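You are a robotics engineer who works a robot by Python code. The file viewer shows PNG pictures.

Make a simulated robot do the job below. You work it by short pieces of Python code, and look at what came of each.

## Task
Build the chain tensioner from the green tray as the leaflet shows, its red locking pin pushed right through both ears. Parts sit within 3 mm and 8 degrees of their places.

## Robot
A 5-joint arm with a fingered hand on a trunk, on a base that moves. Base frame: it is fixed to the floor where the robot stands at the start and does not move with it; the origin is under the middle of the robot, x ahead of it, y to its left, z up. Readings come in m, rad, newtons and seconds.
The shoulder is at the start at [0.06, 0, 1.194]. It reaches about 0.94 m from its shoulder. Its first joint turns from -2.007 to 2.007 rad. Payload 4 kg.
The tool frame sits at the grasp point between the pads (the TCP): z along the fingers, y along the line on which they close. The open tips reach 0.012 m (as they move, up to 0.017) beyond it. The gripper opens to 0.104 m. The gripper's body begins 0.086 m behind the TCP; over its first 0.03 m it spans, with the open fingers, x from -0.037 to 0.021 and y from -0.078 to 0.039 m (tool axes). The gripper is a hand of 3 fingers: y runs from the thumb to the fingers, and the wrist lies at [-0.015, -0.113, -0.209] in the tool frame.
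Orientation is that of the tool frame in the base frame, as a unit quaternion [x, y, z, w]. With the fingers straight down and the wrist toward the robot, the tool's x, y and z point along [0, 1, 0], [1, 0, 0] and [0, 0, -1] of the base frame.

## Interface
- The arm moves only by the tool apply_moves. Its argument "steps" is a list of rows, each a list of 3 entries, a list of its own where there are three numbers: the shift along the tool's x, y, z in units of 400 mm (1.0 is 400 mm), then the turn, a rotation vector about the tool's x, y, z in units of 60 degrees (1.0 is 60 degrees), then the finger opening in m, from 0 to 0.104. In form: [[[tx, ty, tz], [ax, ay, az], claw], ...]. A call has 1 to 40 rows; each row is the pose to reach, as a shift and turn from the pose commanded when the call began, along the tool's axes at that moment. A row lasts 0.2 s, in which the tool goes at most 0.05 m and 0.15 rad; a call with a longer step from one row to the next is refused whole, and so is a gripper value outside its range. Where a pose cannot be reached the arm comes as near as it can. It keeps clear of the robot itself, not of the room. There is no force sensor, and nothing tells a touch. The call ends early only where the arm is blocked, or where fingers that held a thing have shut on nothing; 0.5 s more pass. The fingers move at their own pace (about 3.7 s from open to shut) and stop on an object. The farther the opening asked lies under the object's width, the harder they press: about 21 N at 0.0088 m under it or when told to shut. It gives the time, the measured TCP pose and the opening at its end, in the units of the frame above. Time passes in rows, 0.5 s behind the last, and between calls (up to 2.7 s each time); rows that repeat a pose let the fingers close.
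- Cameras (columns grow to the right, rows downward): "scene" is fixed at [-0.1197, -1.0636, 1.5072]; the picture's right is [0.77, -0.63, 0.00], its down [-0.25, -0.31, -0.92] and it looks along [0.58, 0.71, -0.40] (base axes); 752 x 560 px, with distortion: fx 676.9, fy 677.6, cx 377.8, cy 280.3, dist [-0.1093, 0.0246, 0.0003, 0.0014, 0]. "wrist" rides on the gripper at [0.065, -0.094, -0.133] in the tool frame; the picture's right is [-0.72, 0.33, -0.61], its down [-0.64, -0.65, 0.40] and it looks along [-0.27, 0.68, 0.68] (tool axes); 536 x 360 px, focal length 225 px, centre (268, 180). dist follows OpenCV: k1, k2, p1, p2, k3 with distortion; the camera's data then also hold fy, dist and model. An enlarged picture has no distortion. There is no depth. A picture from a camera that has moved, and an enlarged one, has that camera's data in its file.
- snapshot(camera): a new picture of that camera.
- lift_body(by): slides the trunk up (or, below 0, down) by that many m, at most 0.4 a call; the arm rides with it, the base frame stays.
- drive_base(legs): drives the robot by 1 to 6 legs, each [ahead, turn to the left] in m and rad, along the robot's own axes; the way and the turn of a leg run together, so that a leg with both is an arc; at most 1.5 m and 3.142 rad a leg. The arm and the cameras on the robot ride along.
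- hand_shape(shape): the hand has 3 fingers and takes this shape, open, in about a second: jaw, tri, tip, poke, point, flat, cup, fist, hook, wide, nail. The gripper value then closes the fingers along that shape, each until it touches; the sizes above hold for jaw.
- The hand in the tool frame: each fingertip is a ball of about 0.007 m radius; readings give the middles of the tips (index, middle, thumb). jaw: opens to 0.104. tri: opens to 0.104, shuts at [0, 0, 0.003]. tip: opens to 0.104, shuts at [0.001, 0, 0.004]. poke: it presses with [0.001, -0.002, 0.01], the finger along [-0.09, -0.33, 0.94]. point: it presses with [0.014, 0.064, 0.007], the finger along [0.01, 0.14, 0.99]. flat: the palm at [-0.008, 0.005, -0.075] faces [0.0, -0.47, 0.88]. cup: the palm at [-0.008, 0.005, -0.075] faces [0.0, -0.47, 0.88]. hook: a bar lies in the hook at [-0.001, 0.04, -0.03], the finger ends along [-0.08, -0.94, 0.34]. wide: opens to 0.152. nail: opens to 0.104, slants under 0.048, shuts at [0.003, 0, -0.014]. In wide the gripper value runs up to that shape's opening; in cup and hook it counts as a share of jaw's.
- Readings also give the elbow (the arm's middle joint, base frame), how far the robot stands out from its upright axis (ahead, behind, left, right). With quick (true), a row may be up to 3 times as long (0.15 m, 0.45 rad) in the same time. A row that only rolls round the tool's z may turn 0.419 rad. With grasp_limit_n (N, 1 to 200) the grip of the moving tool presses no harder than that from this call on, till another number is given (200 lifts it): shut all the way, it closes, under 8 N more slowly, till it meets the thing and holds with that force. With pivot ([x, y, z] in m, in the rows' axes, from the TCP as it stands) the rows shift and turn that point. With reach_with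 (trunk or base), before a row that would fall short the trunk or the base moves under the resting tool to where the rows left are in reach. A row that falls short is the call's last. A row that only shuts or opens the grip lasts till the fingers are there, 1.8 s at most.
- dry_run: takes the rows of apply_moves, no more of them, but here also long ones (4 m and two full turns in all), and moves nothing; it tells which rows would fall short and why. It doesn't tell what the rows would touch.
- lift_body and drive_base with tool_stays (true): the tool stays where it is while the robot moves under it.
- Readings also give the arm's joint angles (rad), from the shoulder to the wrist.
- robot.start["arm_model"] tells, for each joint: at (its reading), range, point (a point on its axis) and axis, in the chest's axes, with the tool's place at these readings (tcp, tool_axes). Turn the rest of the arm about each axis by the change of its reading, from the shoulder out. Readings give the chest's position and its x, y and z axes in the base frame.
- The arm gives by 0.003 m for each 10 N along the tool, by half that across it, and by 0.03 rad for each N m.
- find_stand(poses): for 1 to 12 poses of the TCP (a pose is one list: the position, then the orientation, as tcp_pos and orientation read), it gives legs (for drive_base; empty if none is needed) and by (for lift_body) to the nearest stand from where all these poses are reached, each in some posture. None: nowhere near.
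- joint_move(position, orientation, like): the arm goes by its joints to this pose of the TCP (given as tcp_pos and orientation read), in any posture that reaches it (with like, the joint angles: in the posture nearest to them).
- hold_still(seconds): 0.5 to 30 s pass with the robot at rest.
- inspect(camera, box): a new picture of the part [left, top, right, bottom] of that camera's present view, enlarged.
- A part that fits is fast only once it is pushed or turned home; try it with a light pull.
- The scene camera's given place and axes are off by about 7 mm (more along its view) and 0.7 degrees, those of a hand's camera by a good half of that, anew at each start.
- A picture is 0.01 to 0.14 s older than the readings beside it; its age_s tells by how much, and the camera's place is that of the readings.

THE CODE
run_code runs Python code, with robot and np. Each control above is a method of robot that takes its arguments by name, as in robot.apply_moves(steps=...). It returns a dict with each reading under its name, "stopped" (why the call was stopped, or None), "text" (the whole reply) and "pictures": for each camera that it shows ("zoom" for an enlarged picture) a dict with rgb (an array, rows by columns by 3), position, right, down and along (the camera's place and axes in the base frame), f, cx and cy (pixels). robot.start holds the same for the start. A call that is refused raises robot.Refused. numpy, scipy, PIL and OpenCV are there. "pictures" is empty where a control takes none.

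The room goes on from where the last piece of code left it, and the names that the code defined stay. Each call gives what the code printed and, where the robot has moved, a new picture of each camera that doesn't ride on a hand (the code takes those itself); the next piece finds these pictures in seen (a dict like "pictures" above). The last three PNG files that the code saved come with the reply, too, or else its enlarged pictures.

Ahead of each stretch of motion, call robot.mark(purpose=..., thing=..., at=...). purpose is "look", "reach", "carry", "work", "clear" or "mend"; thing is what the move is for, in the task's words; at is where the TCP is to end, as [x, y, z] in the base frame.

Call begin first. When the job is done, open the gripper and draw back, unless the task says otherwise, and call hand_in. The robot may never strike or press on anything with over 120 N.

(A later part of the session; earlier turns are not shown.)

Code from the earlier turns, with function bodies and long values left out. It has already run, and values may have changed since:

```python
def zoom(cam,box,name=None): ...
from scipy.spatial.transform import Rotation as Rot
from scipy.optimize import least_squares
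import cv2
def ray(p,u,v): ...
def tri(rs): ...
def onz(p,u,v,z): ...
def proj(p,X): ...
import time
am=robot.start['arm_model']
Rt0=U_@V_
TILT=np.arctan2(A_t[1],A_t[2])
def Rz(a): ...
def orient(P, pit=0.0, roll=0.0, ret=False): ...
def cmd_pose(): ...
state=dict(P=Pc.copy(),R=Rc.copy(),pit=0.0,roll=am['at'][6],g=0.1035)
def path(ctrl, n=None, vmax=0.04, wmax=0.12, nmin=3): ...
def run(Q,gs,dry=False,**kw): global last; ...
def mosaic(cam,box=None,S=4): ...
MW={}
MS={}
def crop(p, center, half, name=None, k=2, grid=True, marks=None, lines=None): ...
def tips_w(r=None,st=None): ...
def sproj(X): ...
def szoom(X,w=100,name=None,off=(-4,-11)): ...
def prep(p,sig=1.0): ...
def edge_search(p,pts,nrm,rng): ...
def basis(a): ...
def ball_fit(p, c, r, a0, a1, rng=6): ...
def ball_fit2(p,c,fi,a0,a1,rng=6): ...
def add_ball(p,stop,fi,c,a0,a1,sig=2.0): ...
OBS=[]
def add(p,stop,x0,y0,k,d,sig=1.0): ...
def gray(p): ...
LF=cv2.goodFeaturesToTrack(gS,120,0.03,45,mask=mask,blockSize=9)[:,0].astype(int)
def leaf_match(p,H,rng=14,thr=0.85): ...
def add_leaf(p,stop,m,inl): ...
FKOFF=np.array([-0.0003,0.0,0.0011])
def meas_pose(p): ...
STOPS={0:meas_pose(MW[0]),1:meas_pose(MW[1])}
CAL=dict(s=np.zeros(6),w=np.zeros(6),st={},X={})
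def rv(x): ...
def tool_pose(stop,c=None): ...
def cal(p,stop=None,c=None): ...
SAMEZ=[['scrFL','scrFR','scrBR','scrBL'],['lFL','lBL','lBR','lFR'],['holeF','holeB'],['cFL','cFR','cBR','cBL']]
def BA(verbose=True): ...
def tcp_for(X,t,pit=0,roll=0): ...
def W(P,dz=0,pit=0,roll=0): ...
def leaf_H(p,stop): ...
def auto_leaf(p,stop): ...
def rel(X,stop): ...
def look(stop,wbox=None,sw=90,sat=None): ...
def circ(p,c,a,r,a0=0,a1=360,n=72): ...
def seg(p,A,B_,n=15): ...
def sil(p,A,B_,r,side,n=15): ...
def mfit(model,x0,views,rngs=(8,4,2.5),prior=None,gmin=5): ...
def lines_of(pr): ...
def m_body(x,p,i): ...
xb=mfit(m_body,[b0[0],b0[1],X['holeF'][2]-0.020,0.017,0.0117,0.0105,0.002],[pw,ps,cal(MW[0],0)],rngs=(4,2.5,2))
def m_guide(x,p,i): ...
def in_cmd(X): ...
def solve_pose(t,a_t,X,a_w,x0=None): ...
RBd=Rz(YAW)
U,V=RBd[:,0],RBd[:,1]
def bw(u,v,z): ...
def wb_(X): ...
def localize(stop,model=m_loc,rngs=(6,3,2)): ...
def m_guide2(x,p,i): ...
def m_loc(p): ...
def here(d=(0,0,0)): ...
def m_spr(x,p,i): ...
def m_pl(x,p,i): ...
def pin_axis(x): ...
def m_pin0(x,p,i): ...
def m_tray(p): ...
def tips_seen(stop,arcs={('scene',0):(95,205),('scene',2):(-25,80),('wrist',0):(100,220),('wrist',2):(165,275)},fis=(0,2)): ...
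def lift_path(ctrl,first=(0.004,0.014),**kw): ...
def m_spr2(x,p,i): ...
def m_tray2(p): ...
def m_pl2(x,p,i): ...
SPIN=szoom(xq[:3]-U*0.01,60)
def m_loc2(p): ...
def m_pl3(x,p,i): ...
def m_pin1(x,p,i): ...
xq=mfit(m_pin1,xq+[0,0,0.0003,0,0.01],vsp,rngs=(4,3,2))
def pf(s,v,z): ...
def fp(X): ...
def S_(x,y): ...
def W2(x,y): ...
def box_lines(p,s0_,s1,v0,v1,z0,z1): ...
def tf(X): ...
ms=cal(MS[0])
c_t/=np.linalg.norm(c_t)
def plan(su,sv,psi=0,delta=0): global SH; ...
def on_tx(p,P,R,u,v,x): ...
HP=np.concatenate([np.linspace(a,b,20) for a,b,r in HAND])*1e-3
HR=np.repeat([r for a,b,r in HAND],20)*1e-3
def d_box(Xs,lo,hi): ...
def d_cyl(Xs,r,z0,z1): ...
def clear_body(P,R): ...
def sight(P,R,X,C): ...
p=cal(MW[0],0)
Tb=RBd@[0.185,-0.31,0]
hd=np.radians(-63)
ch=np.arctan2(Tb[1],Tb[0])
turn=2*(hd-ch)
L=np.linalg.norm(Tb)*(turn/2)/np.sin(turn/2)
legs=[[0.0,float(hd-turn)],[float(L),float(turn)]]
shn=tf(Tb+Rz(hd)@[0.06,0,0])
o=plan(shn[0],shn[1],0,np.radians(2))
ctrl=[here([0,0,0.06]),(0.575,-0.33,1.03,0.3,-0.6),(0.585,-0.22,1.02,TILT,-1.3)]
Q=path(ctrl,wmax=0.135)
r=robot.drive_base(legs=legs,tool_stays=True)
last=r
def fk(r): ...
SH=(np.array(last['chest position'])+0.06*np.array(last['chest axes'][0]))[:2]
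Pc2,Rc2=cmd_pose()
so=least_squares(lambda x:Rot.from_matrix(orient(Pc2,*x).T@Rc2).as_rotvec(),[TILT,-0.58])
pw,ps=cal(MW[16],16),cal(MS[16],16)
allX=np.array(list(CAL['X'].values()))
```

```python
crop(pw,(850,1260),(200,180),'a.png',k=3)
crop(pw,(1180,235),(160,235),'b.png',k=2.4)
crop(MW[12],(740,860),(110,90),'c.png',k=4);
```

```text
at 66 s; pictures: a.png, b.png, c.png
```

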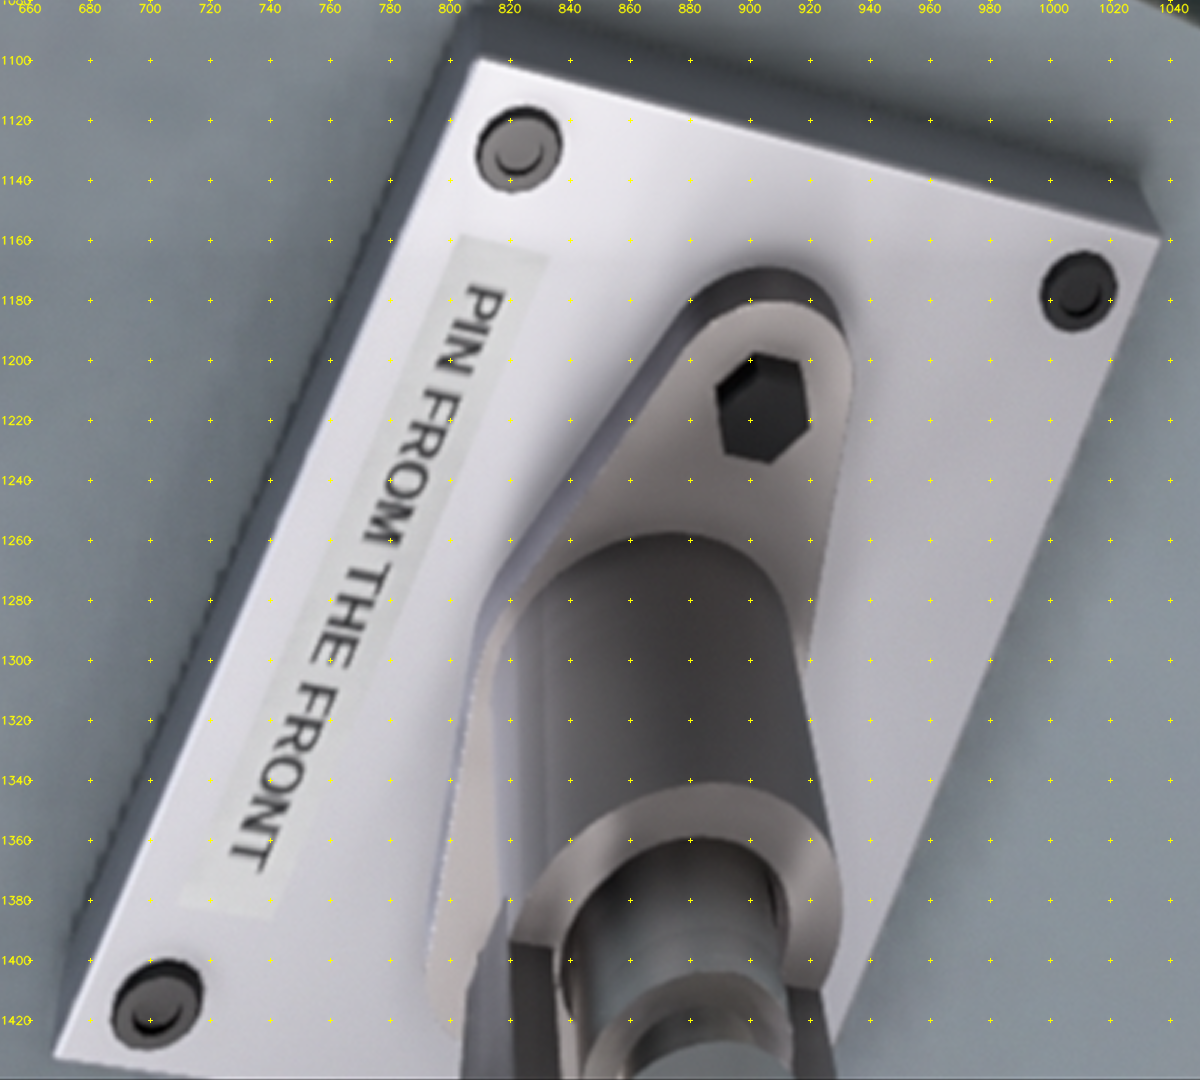

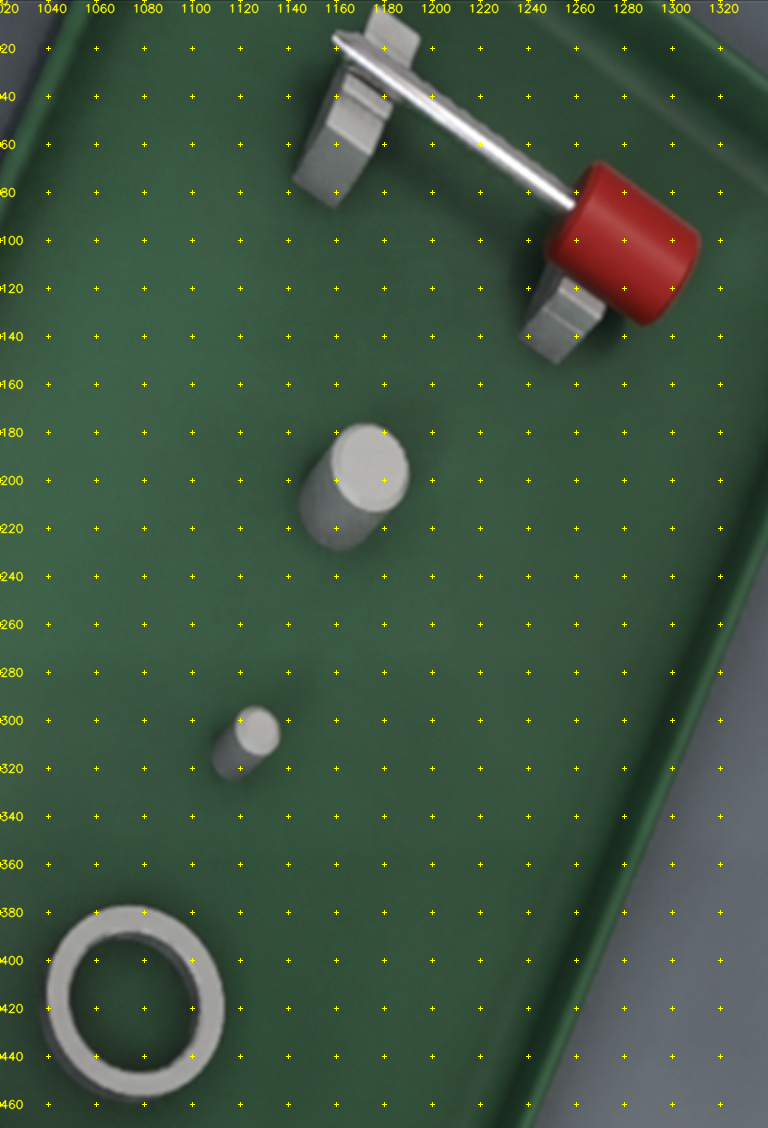

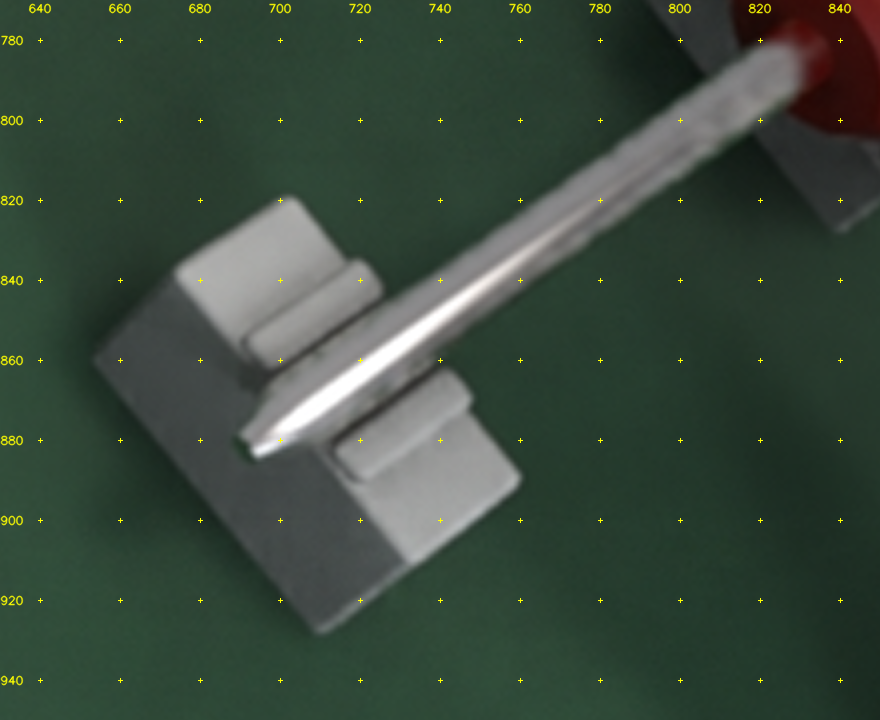

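```python
add(MW[16],16,650,1080,3,dict(scrFL=(519,152),scrBL=(1080,294),scrFR=(157,1010),cFL=(479,57),cBL=(1163,239),cFR=(51,1058),lFL=(461,233),lBL=(551,257),lFR=(177,908),lBR=(273,920),hexL=(764,416)))
add(MW[16],16,1020,0,2.4,dict(ring=(135,1002),pinT=(337,37),r1=(329,121),r2=(371,151),r3=(292,179),r4=(334,208)))
add(MW[12],12,630,770,4,dict(pinT=(246,447),r1=(411,563),r2=(522,480),r3=(320,634)))
add(MW[12],12,600,610,2,dict(plT=(951,593)))
add(MW[7],7,400,500,1.5,dict(pinT=(257,269),r1=(337,328),r2=(385,296),r3=(305,368),plT=(906,272)),1.3)
auto_leaf(MW[16],16)
# plate features by patch matching against view 4
p4=cal(MW[4],4);g4=gray(p4);zl_=CAL['X']['lFL'][2]
mask=np.zeros_like(g4);cv2.fillPoly(mask,[proj(p4,[bw(-40,42,-47.7),bw(-26,42,-47.7),bw(-26,-42,-47.7),bw(-40,-42,-47.7)]).astype(np.int32)],255)
PF=cv2.goodFeaturesToTrack(g4,8,0.05,30,mask=mask,blockSize=7)[:,0].astype(int)
for i,q in enumerate(PF): OBS.append(('LP%d'%i,MW[4],4,q+.5,1.0))
SAMEZ[1]+=['LP%d'%i for i in range(len(PF))]
def plate_match(stop,rng=10):
    p=cal(MW[stop],stop);p4=cal(MW[4],4);C=[bw(a,b,-47.7) for a,b in[(-40,50),(40,50),(40,-50),(-40,-50)]]
    H=cv2.getPerspectiveTransform(np.float32(proj(p4,C)-.5),np.float32(proj(p,C)-.5))
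    wimg=cv2.warpPerspective(gray(p),H,g4.shape[::-1],flags=cv2.INTER_CUBIC|cv2.WARP_INVERSE_MAP);n=0
    for i,(x,y) in enumerate(PF):
        h=13;Cc=cv2.matchTemplate(wimg[y-h-rng:y+h+rng+1,x-h-rng:x+h+rng+1],g4[y-h:y+h+1,x-h:x+h+1],cv2.TM_CCOEFF_NORMED);_,mx,_,(a,b)=cv2.minMaxLoc(Cc)
        if mx>0.85 and 0<a<2*rng and 0<b<2*rng:
            dx=(Cc[b,a-1]-Cc[b,a+1])/(2*(Cc[b,a-1]-2*Cc[b,a]+Cc[b,a+1]));dy=(Cc[b-1,a]-Cc[b+1,a])/(2*(Cc[b-1,a]-2*Cc[b,a]+Cc[b+1,a]))
            q=H@[x+a-rng+dx,y+b-rng+dy,1];OBS.append(('LP%d'%i,MW[stop],stop,q[:2]/q[2]+.5,1.0));n+=1
    return n
print([plate_match(s) for s in(0,5,9,10,13,14,15,16)])
for s,x0,y0,k,d_ in[(5,288,109,3,dict(holeF=(716,610))),(9,291,109,3,dict(holeF=(662,629))),(13,272,124,3,dict(holeF=(404,718))),(14,250,105,2.5,dict(holeF=(484,597)))]:
    OBS.append(('holeF',MW[s],s,proj(cal(MW[s],s),bw(-17,-9.2,20.2)),1.0))
def leaf_H(p,stop):
    ids=[int(n[1:]) for n in CAL['X'] if n[0]=='L' and n[1]!='P'];uv=proj(cal(p,stop),np.array([CAL['X']['L%d'%i] for i in ids]))-.5
    return cv2.findHomography(np.float32(LF[ids]),np.float32(uv))[0]
for s in(6,11,15):
    q=cal(MS[s]);t=proj(q,tips_w(MS[s]['read'],MS[s]['state']))
    add_ball(MS[s],{6:6,11:10,15:15}[s],0,t[0],95,205,4);add_ball(MS[s],{6:6,11:10,15:15}[s],2,t[2],-25,80,4)
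t0=time.time();BA();print(time.time()-t0)
```

```text
23 21
20 20
[3, 5, 5, 5, 5, 5, 5, 5]
scene 6 0 [470.5729 162.8537] 0.14
scene 6 2 [286.6917 167.3542] 0.27
scene 10 0 [500.252  162.9751] 0.13
scene 10 2 [276.3804 161.9938] 0.21
scene 15 0 [531.797  224.8431] 0.16
scene 15 2 [250.0707 216.9099] 0.17
scene [ 0.0016 -0.0045  0.0012 -0.0166  0.0064  0.0007] [0.001  0.0011 0.0011 0.0009 0.001  0.0009]
wrist [ 0.0068 -0.0026 -0.0037 -0.005  -0.0049  0.0012] [0.0003 0.0003 0.0003 0.0011 0.001  0.0011]
{0: [-0.2, -0.1, 0.0, -0.6, 0.0, -0.6], 1: [-0.3, -0.3, -0.7, 0.5, 2.7, -0.6], 2: [0.5, -0.4, 0.8, -0.0, -0.7, 0.0], 3: [-0.0, 0.0, 0.0, 0.0, 0.0, 0.0], 4: [0.0, 0.1, 0.1, 0.4, 0.4, 1.1], 5: [-0.2, 0.1, -0.2, 0.0, 0.0, -0.1], 6: [-0.2, -0.0, -0.2, -0.0, -0.0, 0.0], 7: [-0.1, -0.1, 0.0, -0.2, 0.3, 0.3], 8: [-0.0, -0.0, -0.0, 0.0, 0.0, -0.0], 9: [-0.3, 0.1, 0.0, 0.3, 0.2, -0.1], 10: [-0.5, 0.4, 0.1, 0.6, 1.0, -0.1], 11: [-0.0, -0.0, 0.0, 0.0, -0.0, 0.0], 12: [-0.0, 0.2, -0.4, 0.0, -0.2, -0.3], 13: [0.4, -0.3, 0.1, -0.6, -0.7, 0.1], 14: [0.5, -0.1, 0.1, -0.2, -0.7, 0.1], 15: [0.1, 0.1, 0.0, 0.1, -0.1, 0.0], 16: [0.2, 0.4, 0.2, 1.1, -0.9, 0.0]}
rms [('scene', 0, 0.18), ('wrist', 0, 0.35), ('wrist', 1, 0.15), ('wrist', 2, 0.21), ('wrist', 4, 0.13), ('wrist', 16, 0.28), ('wrist', 12, 0.62), ('wrist', 7, 0.57), ('wrist', 5, 0.17), ('wrist', 9, 0.13), ('wrist', 10, 0.22), ('wrist', 13, 0.14), ('wrist', 14, 0.11), ('wrist', 15, 0.06)]
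balls [[0.5, -0.9], [0.0, 1.1], [-0.0, 0.2], [-0.8, -0.1], [-0.6, -0.7], [-0.2, -0.4], [-0.0, -0.1], [0.6, 1.5], [-1.2, -1.0], [0.2, -0.5], [0.7, -0.1], [-0.1, -0.6], [-0.9, -0.4], [0.6, -1.5], [-0.9, -0.2], [0.2, 0.8], [0.2, -0.3], [0.2, -0.6], [-1.5, 0.9], [-0.7, 0.8], [0.9, 0.8], [-1.3, -0.4]]
cBL [ 0.6352 -0.3521  0.8736] [0.4 0.3 0.4]
cBR [ 0.5997 -0.4656  0.8737] [0.5 0.4 0.4]
cFL [ 0.5506 -0.3254  0.8736] [0.3 0.3 0.4]
cFR [ 0.515  -0.4388  0.8736] [0.3 0.3 0.4]
gT [ 0.6214 -0.0776  0.9139] [0.3 0.3 0.4]
hexL [ 0.5858 -0.363   0.8865] [0.4 0.4 0.8]
hexR [ 0.5651 -0.4278  0.8863] [0.5 0.4 0.5]
holeB [ 0.5839 -0.4078  0.9421] [0.4 0.4 0.4]
holeF [ 0.5564 -0.3991  0.9421] [0.2 0.3 0.3]
lBL [ 0.5609 -0.3491  0.8743] [0.3 0.3 0.3]
lBR [ 0.5371 -0.4254  0.8743] [0.3 0.3 0.3]
lFL [ 0.5506 -0.3458  0.8742] [0.3 0.3 0.3]
lFR [ 0.5266 -0.4222  0.8743] [0.3 0.3 0.3]
pinT [0.6331 0.0612 0.8803] [0.4 0.4 0.6]
plT [0.6467 0.0049 0.934 ] [0.4 0.3 0.4]
r1 [0.6337 0.0505 0.8783] [0.4 0.4 0.5]
r2 [0.641  0.0482 0.8784] [0.4 0.4 0.5]
r3 [0.6339 0.0506 0.8647] [0.4 0.4 0.6]
r4 [0.641  0.0482 0.8646] [0.5 0.4 0.6]
ring [ 0.6214 -0.0776  0.8687] [0.3 0.3 0.5]
sT [ 0.6346 -0.0364  0.908 ] [0.4 0.3 0.5]
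scrBL [ 0.6248 -0.3574  0.8757] [0.3 0.3 0.4]
scrBR [ 0.5943 -0.4547  0.8757] [0.4 0.4 0.4]
scrFL [ 0.5562 -0.3358  0.8758] [0.3 0.3 0.4]
scrFR [ 0.5257 -0.4332  0.8757] [0.3 0.3 0.4]
5.98714542388916
at 66 s; pictures: none, as the robot has not moved
```

```python
xb=mfit(m_body,xb+[0,-0.0004,0.0003,0,0,0,0],[cal(MW[4],4),cal(MS[4]),cal(MW[0],0)],rngs=(3,2));B=xb[:3].copy();X=CAL['X']
print(B,{n:wb_(X[n]).round(1).tolist() for n in ['holeF','holeB','cFL','cBR','cBL','cFR','scrFL','scrBR','lFL','lBR','hexL','hexR']})
vsp=[cal(SPIN),cal(MW[1],1),cal(MW[2],2),cal(MW[7],7),cal(MW[12],12),cal(MW[16],16)]
def m_pin1(x,p,i):
    c=x[:3];a=pin_axis(x)
    if p['cam']=='scene': return [sil(p,c+a*.004,c+a*.028,.002,1,15),sil(p,c-a*.002,c-a*.018,.007,-1,15),sil(p,c-a*.0145,c-a*.018,.007,1,6),circ(p,c-a*.019,a,.007,-60,80),circ(p,c-a*.001,a,.007,110,240)]
    if i==5: return [sil(p,c+a*.006,c+a*.030,.002,s,15) for s in(1,-1)]+[sil(p,c-a*.002,c-a*.018,.007,s,12) for s in(1,-1)]+[circ(p,c-a*.020,a,.006,-20,90)]
    return [sil(p,c+a*.006,c+a*.030,.002,s,15) for s in(1,-1)]+[sil(p,c-a*.002,c-a*.018,.007,s,12) for s in(1,-1)]+[circ(p,c-a*.019,a,.007,-90,20)]
xq=mfit(m_pin1,xq+[0,-0.0004,0,0,0],vsp,rngs=(4,3,2));print(xq,np.degrees(xq[3:]),'tip',fp(X['pinT']))
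for n,a,b in [('cheek top rear',(909,428),(558,113)),('foot rear',(912,563),(527,180))]:
    print(n,fp(tri([S_(*a),W2(*b)])[0]).round(1))
def clear_rest(P,R,extra=0):
    H=HP.copy();H[:60,1]+=extra;H[100:160,1]-=extra
    Xs=fp(P+H@R.T);o={}
    for n,dd in dict(cheekI=d_box(Xs,(4,7.5,-16),(12,10,-2.5)),cheekT=d_box(Xs,(4,-10,-16),(12,-7.5,-2.5)),front=d_box(Xs,(-38,-10,-16),(-30,10,0)),floor=Xs[:,2]+16).items():
        dd=dd-HR*1e3;o[n]=(float(round(dd.min(),1)),int(dd.argmin()//20))
    return o
def grasp_pose(s,z,psi=0,delta=0):
    cw=RBd@np.array([np.sin(delta)*np.cos(psi),np.cos(delta)*np.cos(psi),-np.sin(psi)])
    return solve_pose(np.array([0.0006,0.0,0.003]),c_t,pf(s,0,z),cw,x0=[*pf(16,0,0),-0.2,-0.7])
for s,z in[(15,2.5),(16,1.8),(16.5,1.3),(17,1.0),(17.5,0.5)]:
    x1=grasp_pose(s,z,np.radians(2),0);print(s,z,x1,clear_rest(x1[:3],orient(x1[:3],*x1[3:]),0.0018),clear_rest(x1[:3],orient(x1[:3],*x1[3:]),0.0003))
```

```text
fit n 358 med 0.23
[ 0.5753 -0.3954  0.9219] {'holeF': [-16.9, -9.2, 20.2], 'holeB': [12.0, -9.3, 20.1], 'cFL': [-44.6, 59.3, -48.3], 'cBR': [44.4, -59.7, -48.2], 'cBL': [44.2, 59.3, -48.3], 'cFR': [-44.4, -59.5, -48.3], 'scrFL': [-36.1, 51.1, -46.2], 'scrBR': [35.9, -50.9, -46.2], 'lFL': [-38.4, 39.9, -47.7], 'lBR': [-27.4, -40.1, -47.6], 'hexL': [0.3, 34.1, -35.5], 'hexR': [0.0, -33.9, -35.6]}
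fit n 280 med 0.31
[ 0.6729  0.0487  0.8803  2.8468 -0.0005] [163.1101  -0.026 ] tip [-41.6857  -0.0378  -0.0356]
cheek top rear [11.7 -9.7 -2.4]
foot rear [ 11.8  -9.8 -15.6]
15 2.5 [ 0.6862  0.0445  0.8857 -0.187  -0.7904] {'cheekI': (-0.7, 0), 'cheekT': (-0.2, 5), 'front': (27.7, 1), 'floor': (10.8, 5)} {'cheekI': (-1.2, 0), 'cheekT': (-1.0, 5), 'front': (27.2, 1), 'floor': (10.8, 5)}
16 1.8 [ 0.6871  0.0442  0.885  -0.1878 -0.792 ] {'cheekI': (-0.6, 0), 'cheekT': (-0.2, 5), 'front': (28.4, 1), 'floor': (10.1, 5)} {'cheekI': (-1.1, 0), 'cheekT': (-1.0, 5), 'front': (27.9, 1), 'floor': (10.1, 5)}
16.5 1.3 [ 0.6876  0.0441  0.8845 -0.1882 -0.7928] {'cheekI': (-0.5, 0), 'cheekT': (-0.2, 5), 'front': (28.7, 1), 'floor': (9.6, 5)} {'cheekI': (-1.0, 0), 'cheekT': (-1.0, 5), 'front': (28.2, 1), 'floor': (9.6, 5)}
17 1.0 [ 0.6881  0.0439  0.8842 -0.1886 -0.7937] {'cheekI': (-0.3, 0), 'cheekT': (-0.0, 5), 'front': (29.0, 1), 'floor': (9.3, 5)} {'cheekI': (-0.8, 0), 'cheekT': (-0.8, 5), 'front': (28.6, 1), 'floor': (9.3, 5)}
17.5 0.5 [ 0.6886  0.0438  0.8837 -0.189  -0.7945] {'cheekI': (-0.1, 0), 'cheekT': (0.1, 5), 'front': (29.1, 3), 'floor': (8.8, 5)} {'cheekI': (-0.6, 0), 'cheekT': (-0.7, 5), 'front': (28.9, 1), 'floor': (8.8, 5)}
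at 66 s; pictures: none, as the robot has not moved
```

```python
x1=grasp_pose(16.3,2.3,np.radians(2),0);R1=orient(x1[:3],*x1[3:])
robot.mark(purpose='reach',thing='red locking pin',at=[float(v) for v in x1[:3]])
def off(x,d): return np.r_[x[:3]+d,x[3:]]
ctrl=[off(x1,-R1[:,2]*0.09),off(x1,-R1[:,2]*0.03),x1]
Q=path(ctrl,vmax=0.032);print(Q[-5:]);run(Q,[0.027]*len(Q),dry=True)
r=run(Q,[0.027]*len(Q))
pw,ps=look(17,[120,110,340,320],sw=70,sat=pf(0,0,5))
mk=np.vstack([tips_w(),X['pinT'],X['r1'],X['r2'],X['r3'],X['r4']])
crop(ps,(376,280),(260,200),'a.png',k=2,marks=proj(ps,mk),lines=lines_of(m_pin1(xq,ps,0)))
crop(pw,proj(pw,pf(-10,0,0)),(200,150),'b.png',k=3,marks=proj(pw,mk),lines=lines_of(m_pin1(xq,pw,1)));
```

```text
[[ 0.6478  0.0398  0.9498 -0.1448 -0.7813]
 [ 0.6626  0.0509  0.927  -0.188  -0.7925]
 [ 0.6764  0.0471  0.9039 -0.188  -0.7925]
 [ 0.6847  0.0449  0.8901 -0.188  -0.7925]
 [ 0.6874  0.0441  0.8855 -0.188  -0.7925]]
14 every row is in reach
fingertips at the last pose, as now bent (base frame): [[0.696, 0.064, 0.881], [0.67, 0.045, 0.93], [0.683, 0.024, 0.882]]
stopped None t 69.7 tcp [0.6869 0.0443 0.8857] err mm [-0.5  0.2  0.2] rot err [-0.0054 -0.0008  0.0031] w 0.0251
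 tips [[0.0004, 0.0218, 0.0052], [-0.0093, -0.0034, -0.0464], [-0.0001, -0.0214, 0.0032]] q [-1.782, 1.105, 0.0, 1.323, 0.0, -0.119, -0.798] chest [0.083, -0.3508, 1.1939]
at 70 s; pictures: scene, a.png, b.png
```

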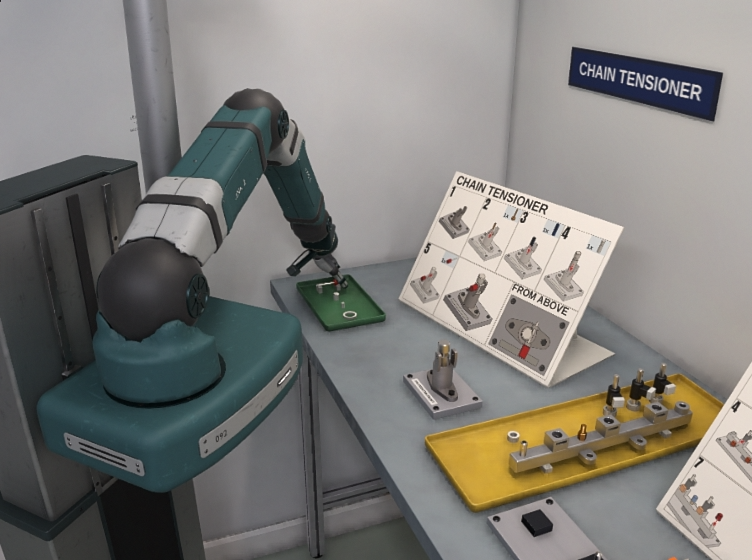

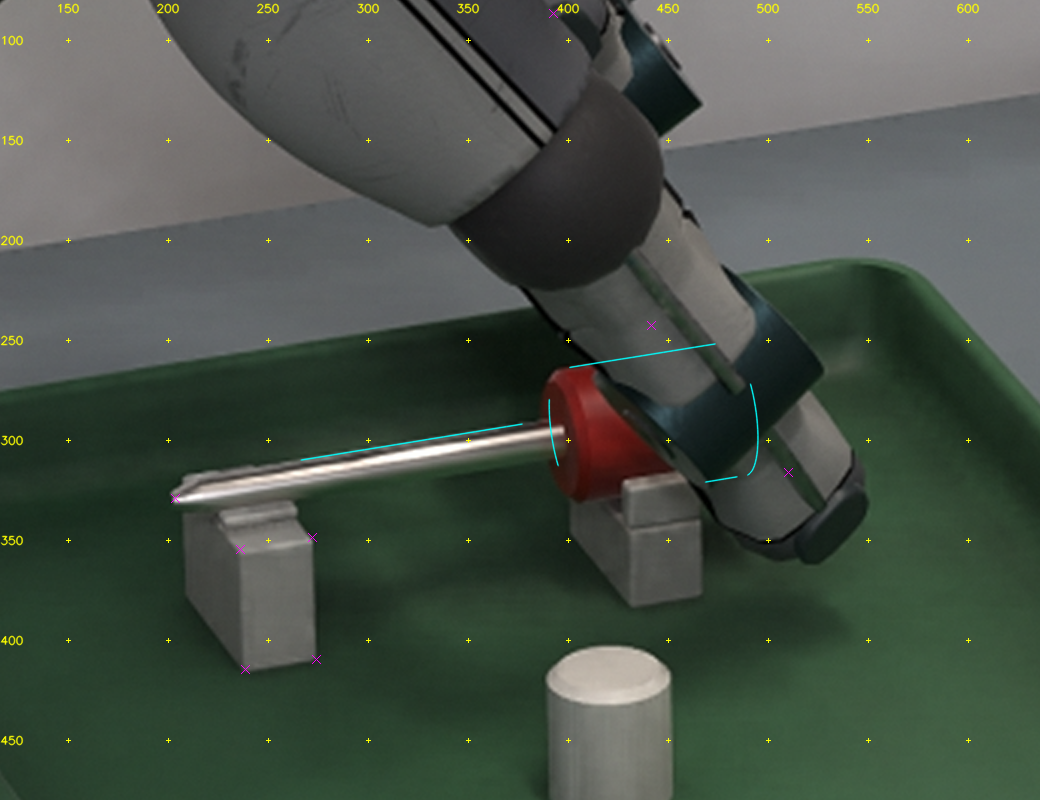

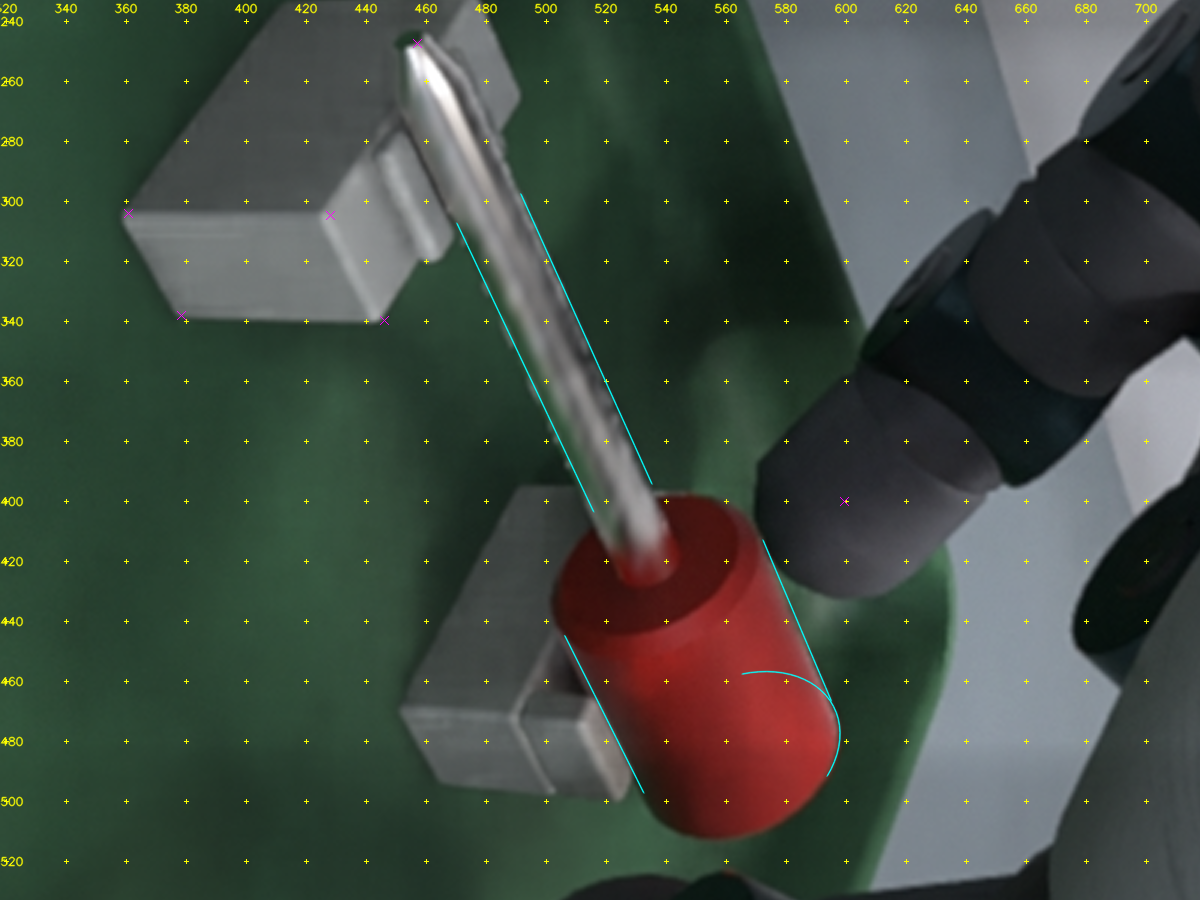

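```python
def m_pinw(x,p):
    c=x[:3];a=pin_axis(x)
    return [sil(p,c+a*.008,c+a*.028,.002,s,15) for s in(1,-1)]+[sil(p,c-a*.002,c-a*.018,.007,s,12) for s in(1,-1)]+[circ(p,c-a*.019,a,.007,0,140),circ(p,c,a,.006,0,160),circ(p,c-a*.001,a,.007,165,210),circ(p,c-a*.001,a,.007,290,335)]
def m_rest(p): return m_pinw(xq,p)+[seg(p,X['r1']*.9+X['r3']*.1,X['r1']*.1+X['r3']*.9),seg(p,X['r2']*.9+X['r4']*.1,X['r2']*.1+X['r4']*.9),seg(p,X['r3']*.9+X['r4']*.1,X['r3']*.1+X['r4']*.9)]
pw=localize(17,m_rest,rngs=(4,3,2))
P,R=tool_pose(17)
for n,t in dict(idx_read=last['fingertips'][0],th_read=last['fingertips'][2],idx_touch=(0.0008,0.0137,0.0039),th_touch=(0.0005,-0.0148,0.0026)).items(): print(n,fp(P+R@np.array(t)).round(1))
for fi,arc in((0,(60,200)),(2,(165,275))):
    x,e=ball_fit2(MW[17],proj(pw,P+R@np.array(last['fingertips'][fi])),fi,*arc,rng=8);o_,d_=ray(pw,*x)
    print(fi,[fp(o_+d_*((pf(s,0,0)-o_)@U)/(d_@U)).round(1).tolist() for s in(15.5,16.5,17.5)],e)
    if fi==2:
        xs_,e=ball_fit2(MS[17],(505,322),2,95,160,rng=6);print('thumb',fp(tri([(o_,d_),ray(ps,*xs_)])[0]),e)
crop(pw,proj(pw,pf(0,0,0)),(170,190),'b.png',k=2.4,lines=lines_of(m_rest(pw)));
```

```text
fit n 162 med 0.31
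loc [ 0.1091  0.1353  0.0069  0.074  12.5588  4.1391] tool-cmd [-0.2435  0.0726  0.0919]
idx_read [16.8 21.8  0.7]
th_read [ 17.3 -21.4   2.5]
idx_touch [16.  13.7  1.6]
th_touch [ 16.3 -14.8   2.7]
0 [[15.5, 20.5, 2.1], [16.5, 21.5, 1.5], [17.5, 22.4, 0.8]] 0.20459258536459934
2 [[15.5, -22.5, 2.9], [16.5, -21.9, 2.3], [17.5, -21.3, 1.7]] 0.26342459799591467
thumb [ 17.6466 -21.276    1.2552] 0.3529893191451592
at 70 s; pictures: b.png
```

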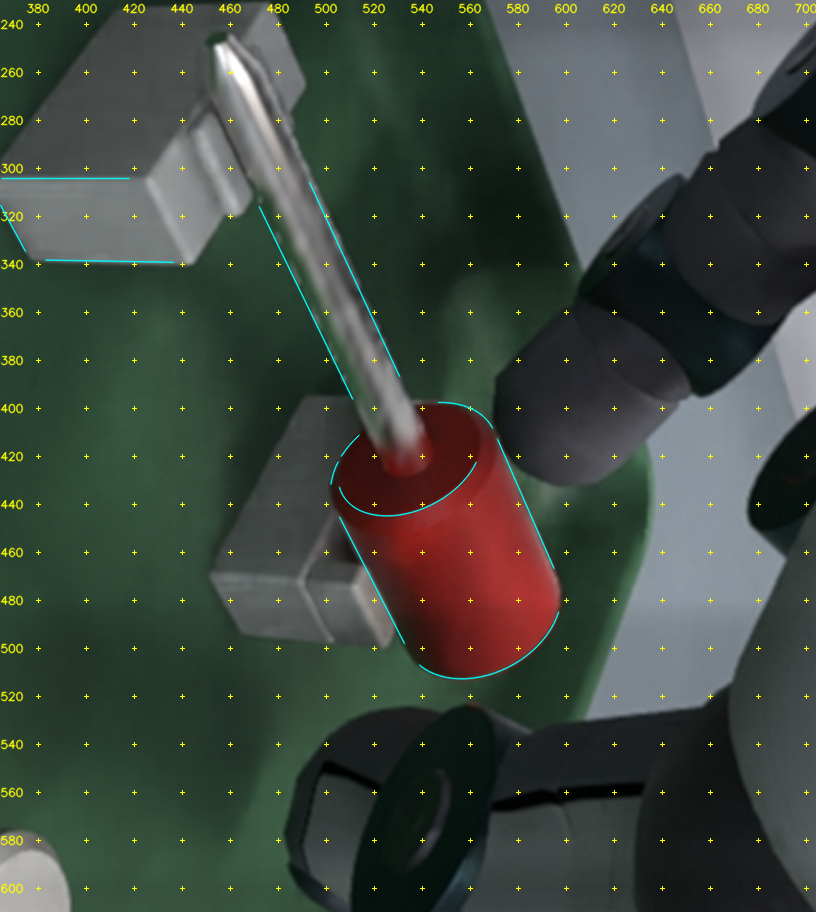

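```python
r=run(np.array([here()]),[0.0],grasp_limit_n=9)
pw,ps=look(18,[120,110,340,320],sw=70,sat=pf(0,0,5))
STOPS[18]=STOPS[17];CAL['st'][18]=CAL['st'][17];pw=cal(MW[18],18)
P,R=tool_pose(18);print([fp(P+R@np.array(t)).round(1) for t in last['fingertips']])
crop(ps,(376,280),(240,160),'a.png',k=2,lines=lines_of(m_pin1(xq,ps,0)))
crop(pw,proj(pw,pf(0,0,0)),(170,190),'b.png',k=2.4,lines=lines_of(m_rest(pw)));
```

```text
stopped None t 71.2 tcp [0.687  0.0445 0.8855] err mm [-0.4  0.4 -0. ] rot err [-0.0054 -0.0008  0.0031] w 0.0123
 tips [[0.0006, 0.0108, 0.0038], [-0.0095, -0.0031, -0.0521], [0.0003, -0.0138, 0.0013]] q [-1.782, 1.105, 0.0, 1.321, 0.0, -0.119, -0.798] chest [0.083, -0.3508, 1.1939]
[array([16.1, 10.8,  1.7]), array([-3.8, -3.8, 54.7]), array([ 15.8, -13.8,   3.9])]
at 71 s; pictures: scene, a.png, b.png
```

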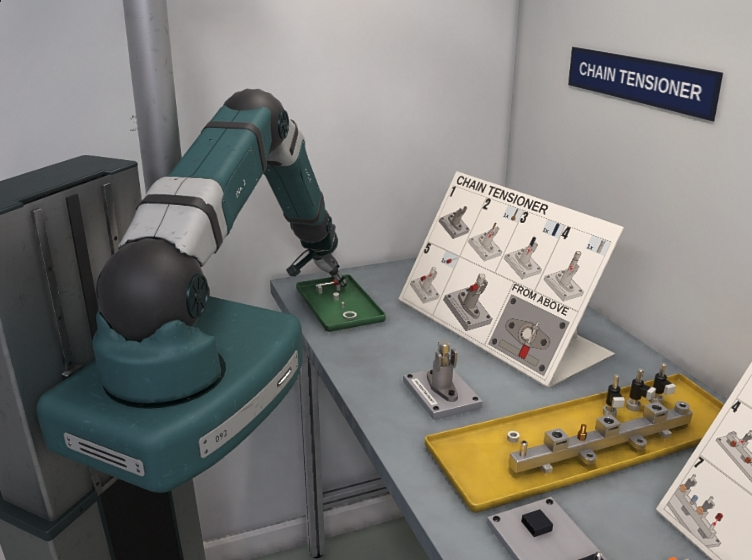

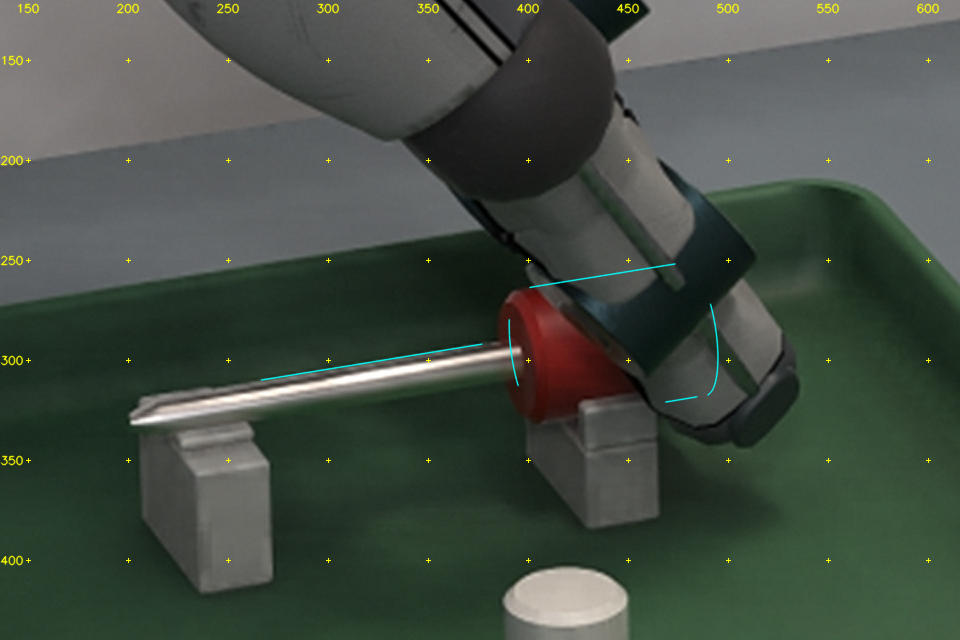

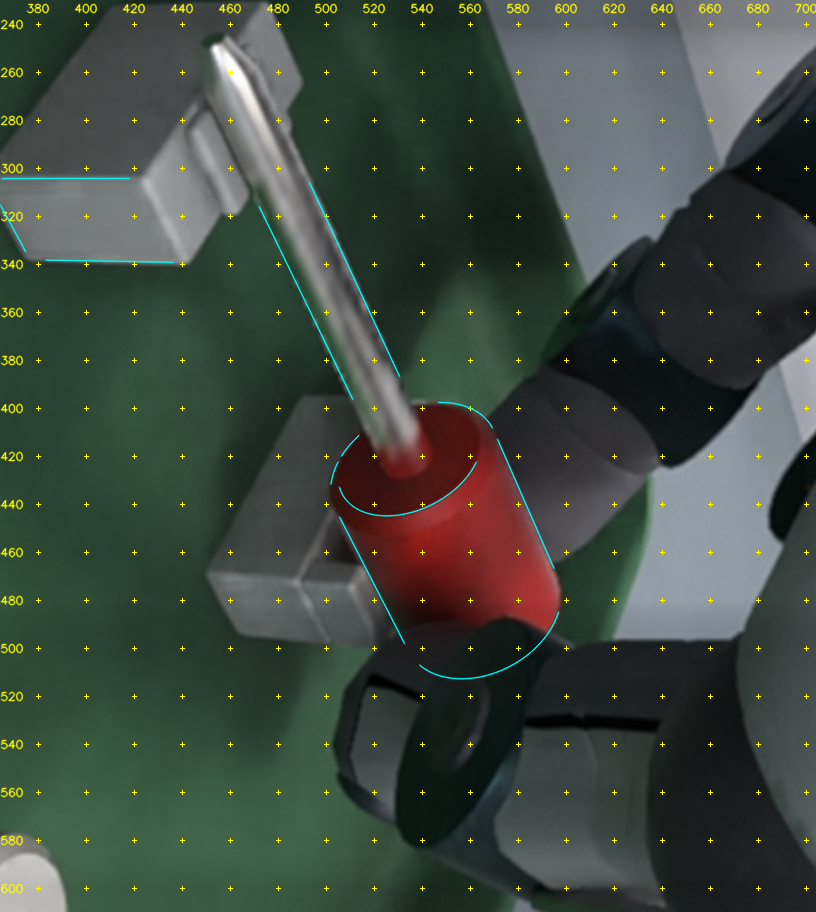

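```python
robot.mark(purpose='carry',thing='red locking pin',at=[float(v) for v in bw(-80,-9.3,23)])
r=run(np.array([here([0,0,0.003]),here([0,0,0.009]),here([0,0,0.014])]),[0.0]*3)
pw,ps=look(19,[120,110,340,320],sw=70,sat=pf(0,0,12))
pw=localize(19,lambda p:m_rest(p)[-3:],rngs=(6,3,2))
def m_pin2(x,p,i):
    c=x[:3];a=pin_axis(x)
    if p['cam']=='scene': return [sil(p,c+a*.004,c+a*.036,.002,1,20),circ(p,c-a*.001,a,.007,90,125),circ(p,c,a,.006,200,245),sil(p,c-a*.002,c-a*.009,.007,1,8)]
    return [sil(p,c+a*.008,c+a*.036,.002,s,20) for s in(1,-1)]+[sil(p,c-a*.002,c-a*.013,.007,s,12) for s in(1,-1)]+[circ(p,c,a,.006,0,160),circ(p,c-a*.001,a,.007,165,210),circ(p,c-a*.001,a,.007,290,335)]
xg_=xq+[0,0,0.014,0,0]
crop(ps,(376,280),(240,160),'a.png',k=2,lines=lines_of(m_pin2(xg_,ps,0)))
crop(pw,proj(pw,pf(0,0,14)),(170,190),'b.png',k=2.4,lines=lines_of(m_pin2(xg_,pw,0)+m_rest(pw)[-3:]));
```

```text
stopped None t 72.1 tcp [0.6859 0.0435 0.8987] err mm [-1.5 -0.6 -0.8] rot err [-0.0035 -0.001   0.0036] w 0.0111
 tips [[0.0006, 0.0108, 0.0038], [-0.0097, -0.0036, -0.0556], [-0.0005, -0.0131, 0.0027]] q [-1.782, 1.073, 0.0, 1.339, 0.0, -0.105, -0.798] chest [0.0828, -0.3509, 1.1939]
fit n 51 med 0.2
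loc [ 3.8228  2.4257 -3.6778  0.0252  0.0226 -0.0088] tool-cmd [ 3.1492  2.1265 -3.6731]
at 72 s; pictures: scene, a.png, b.png
```

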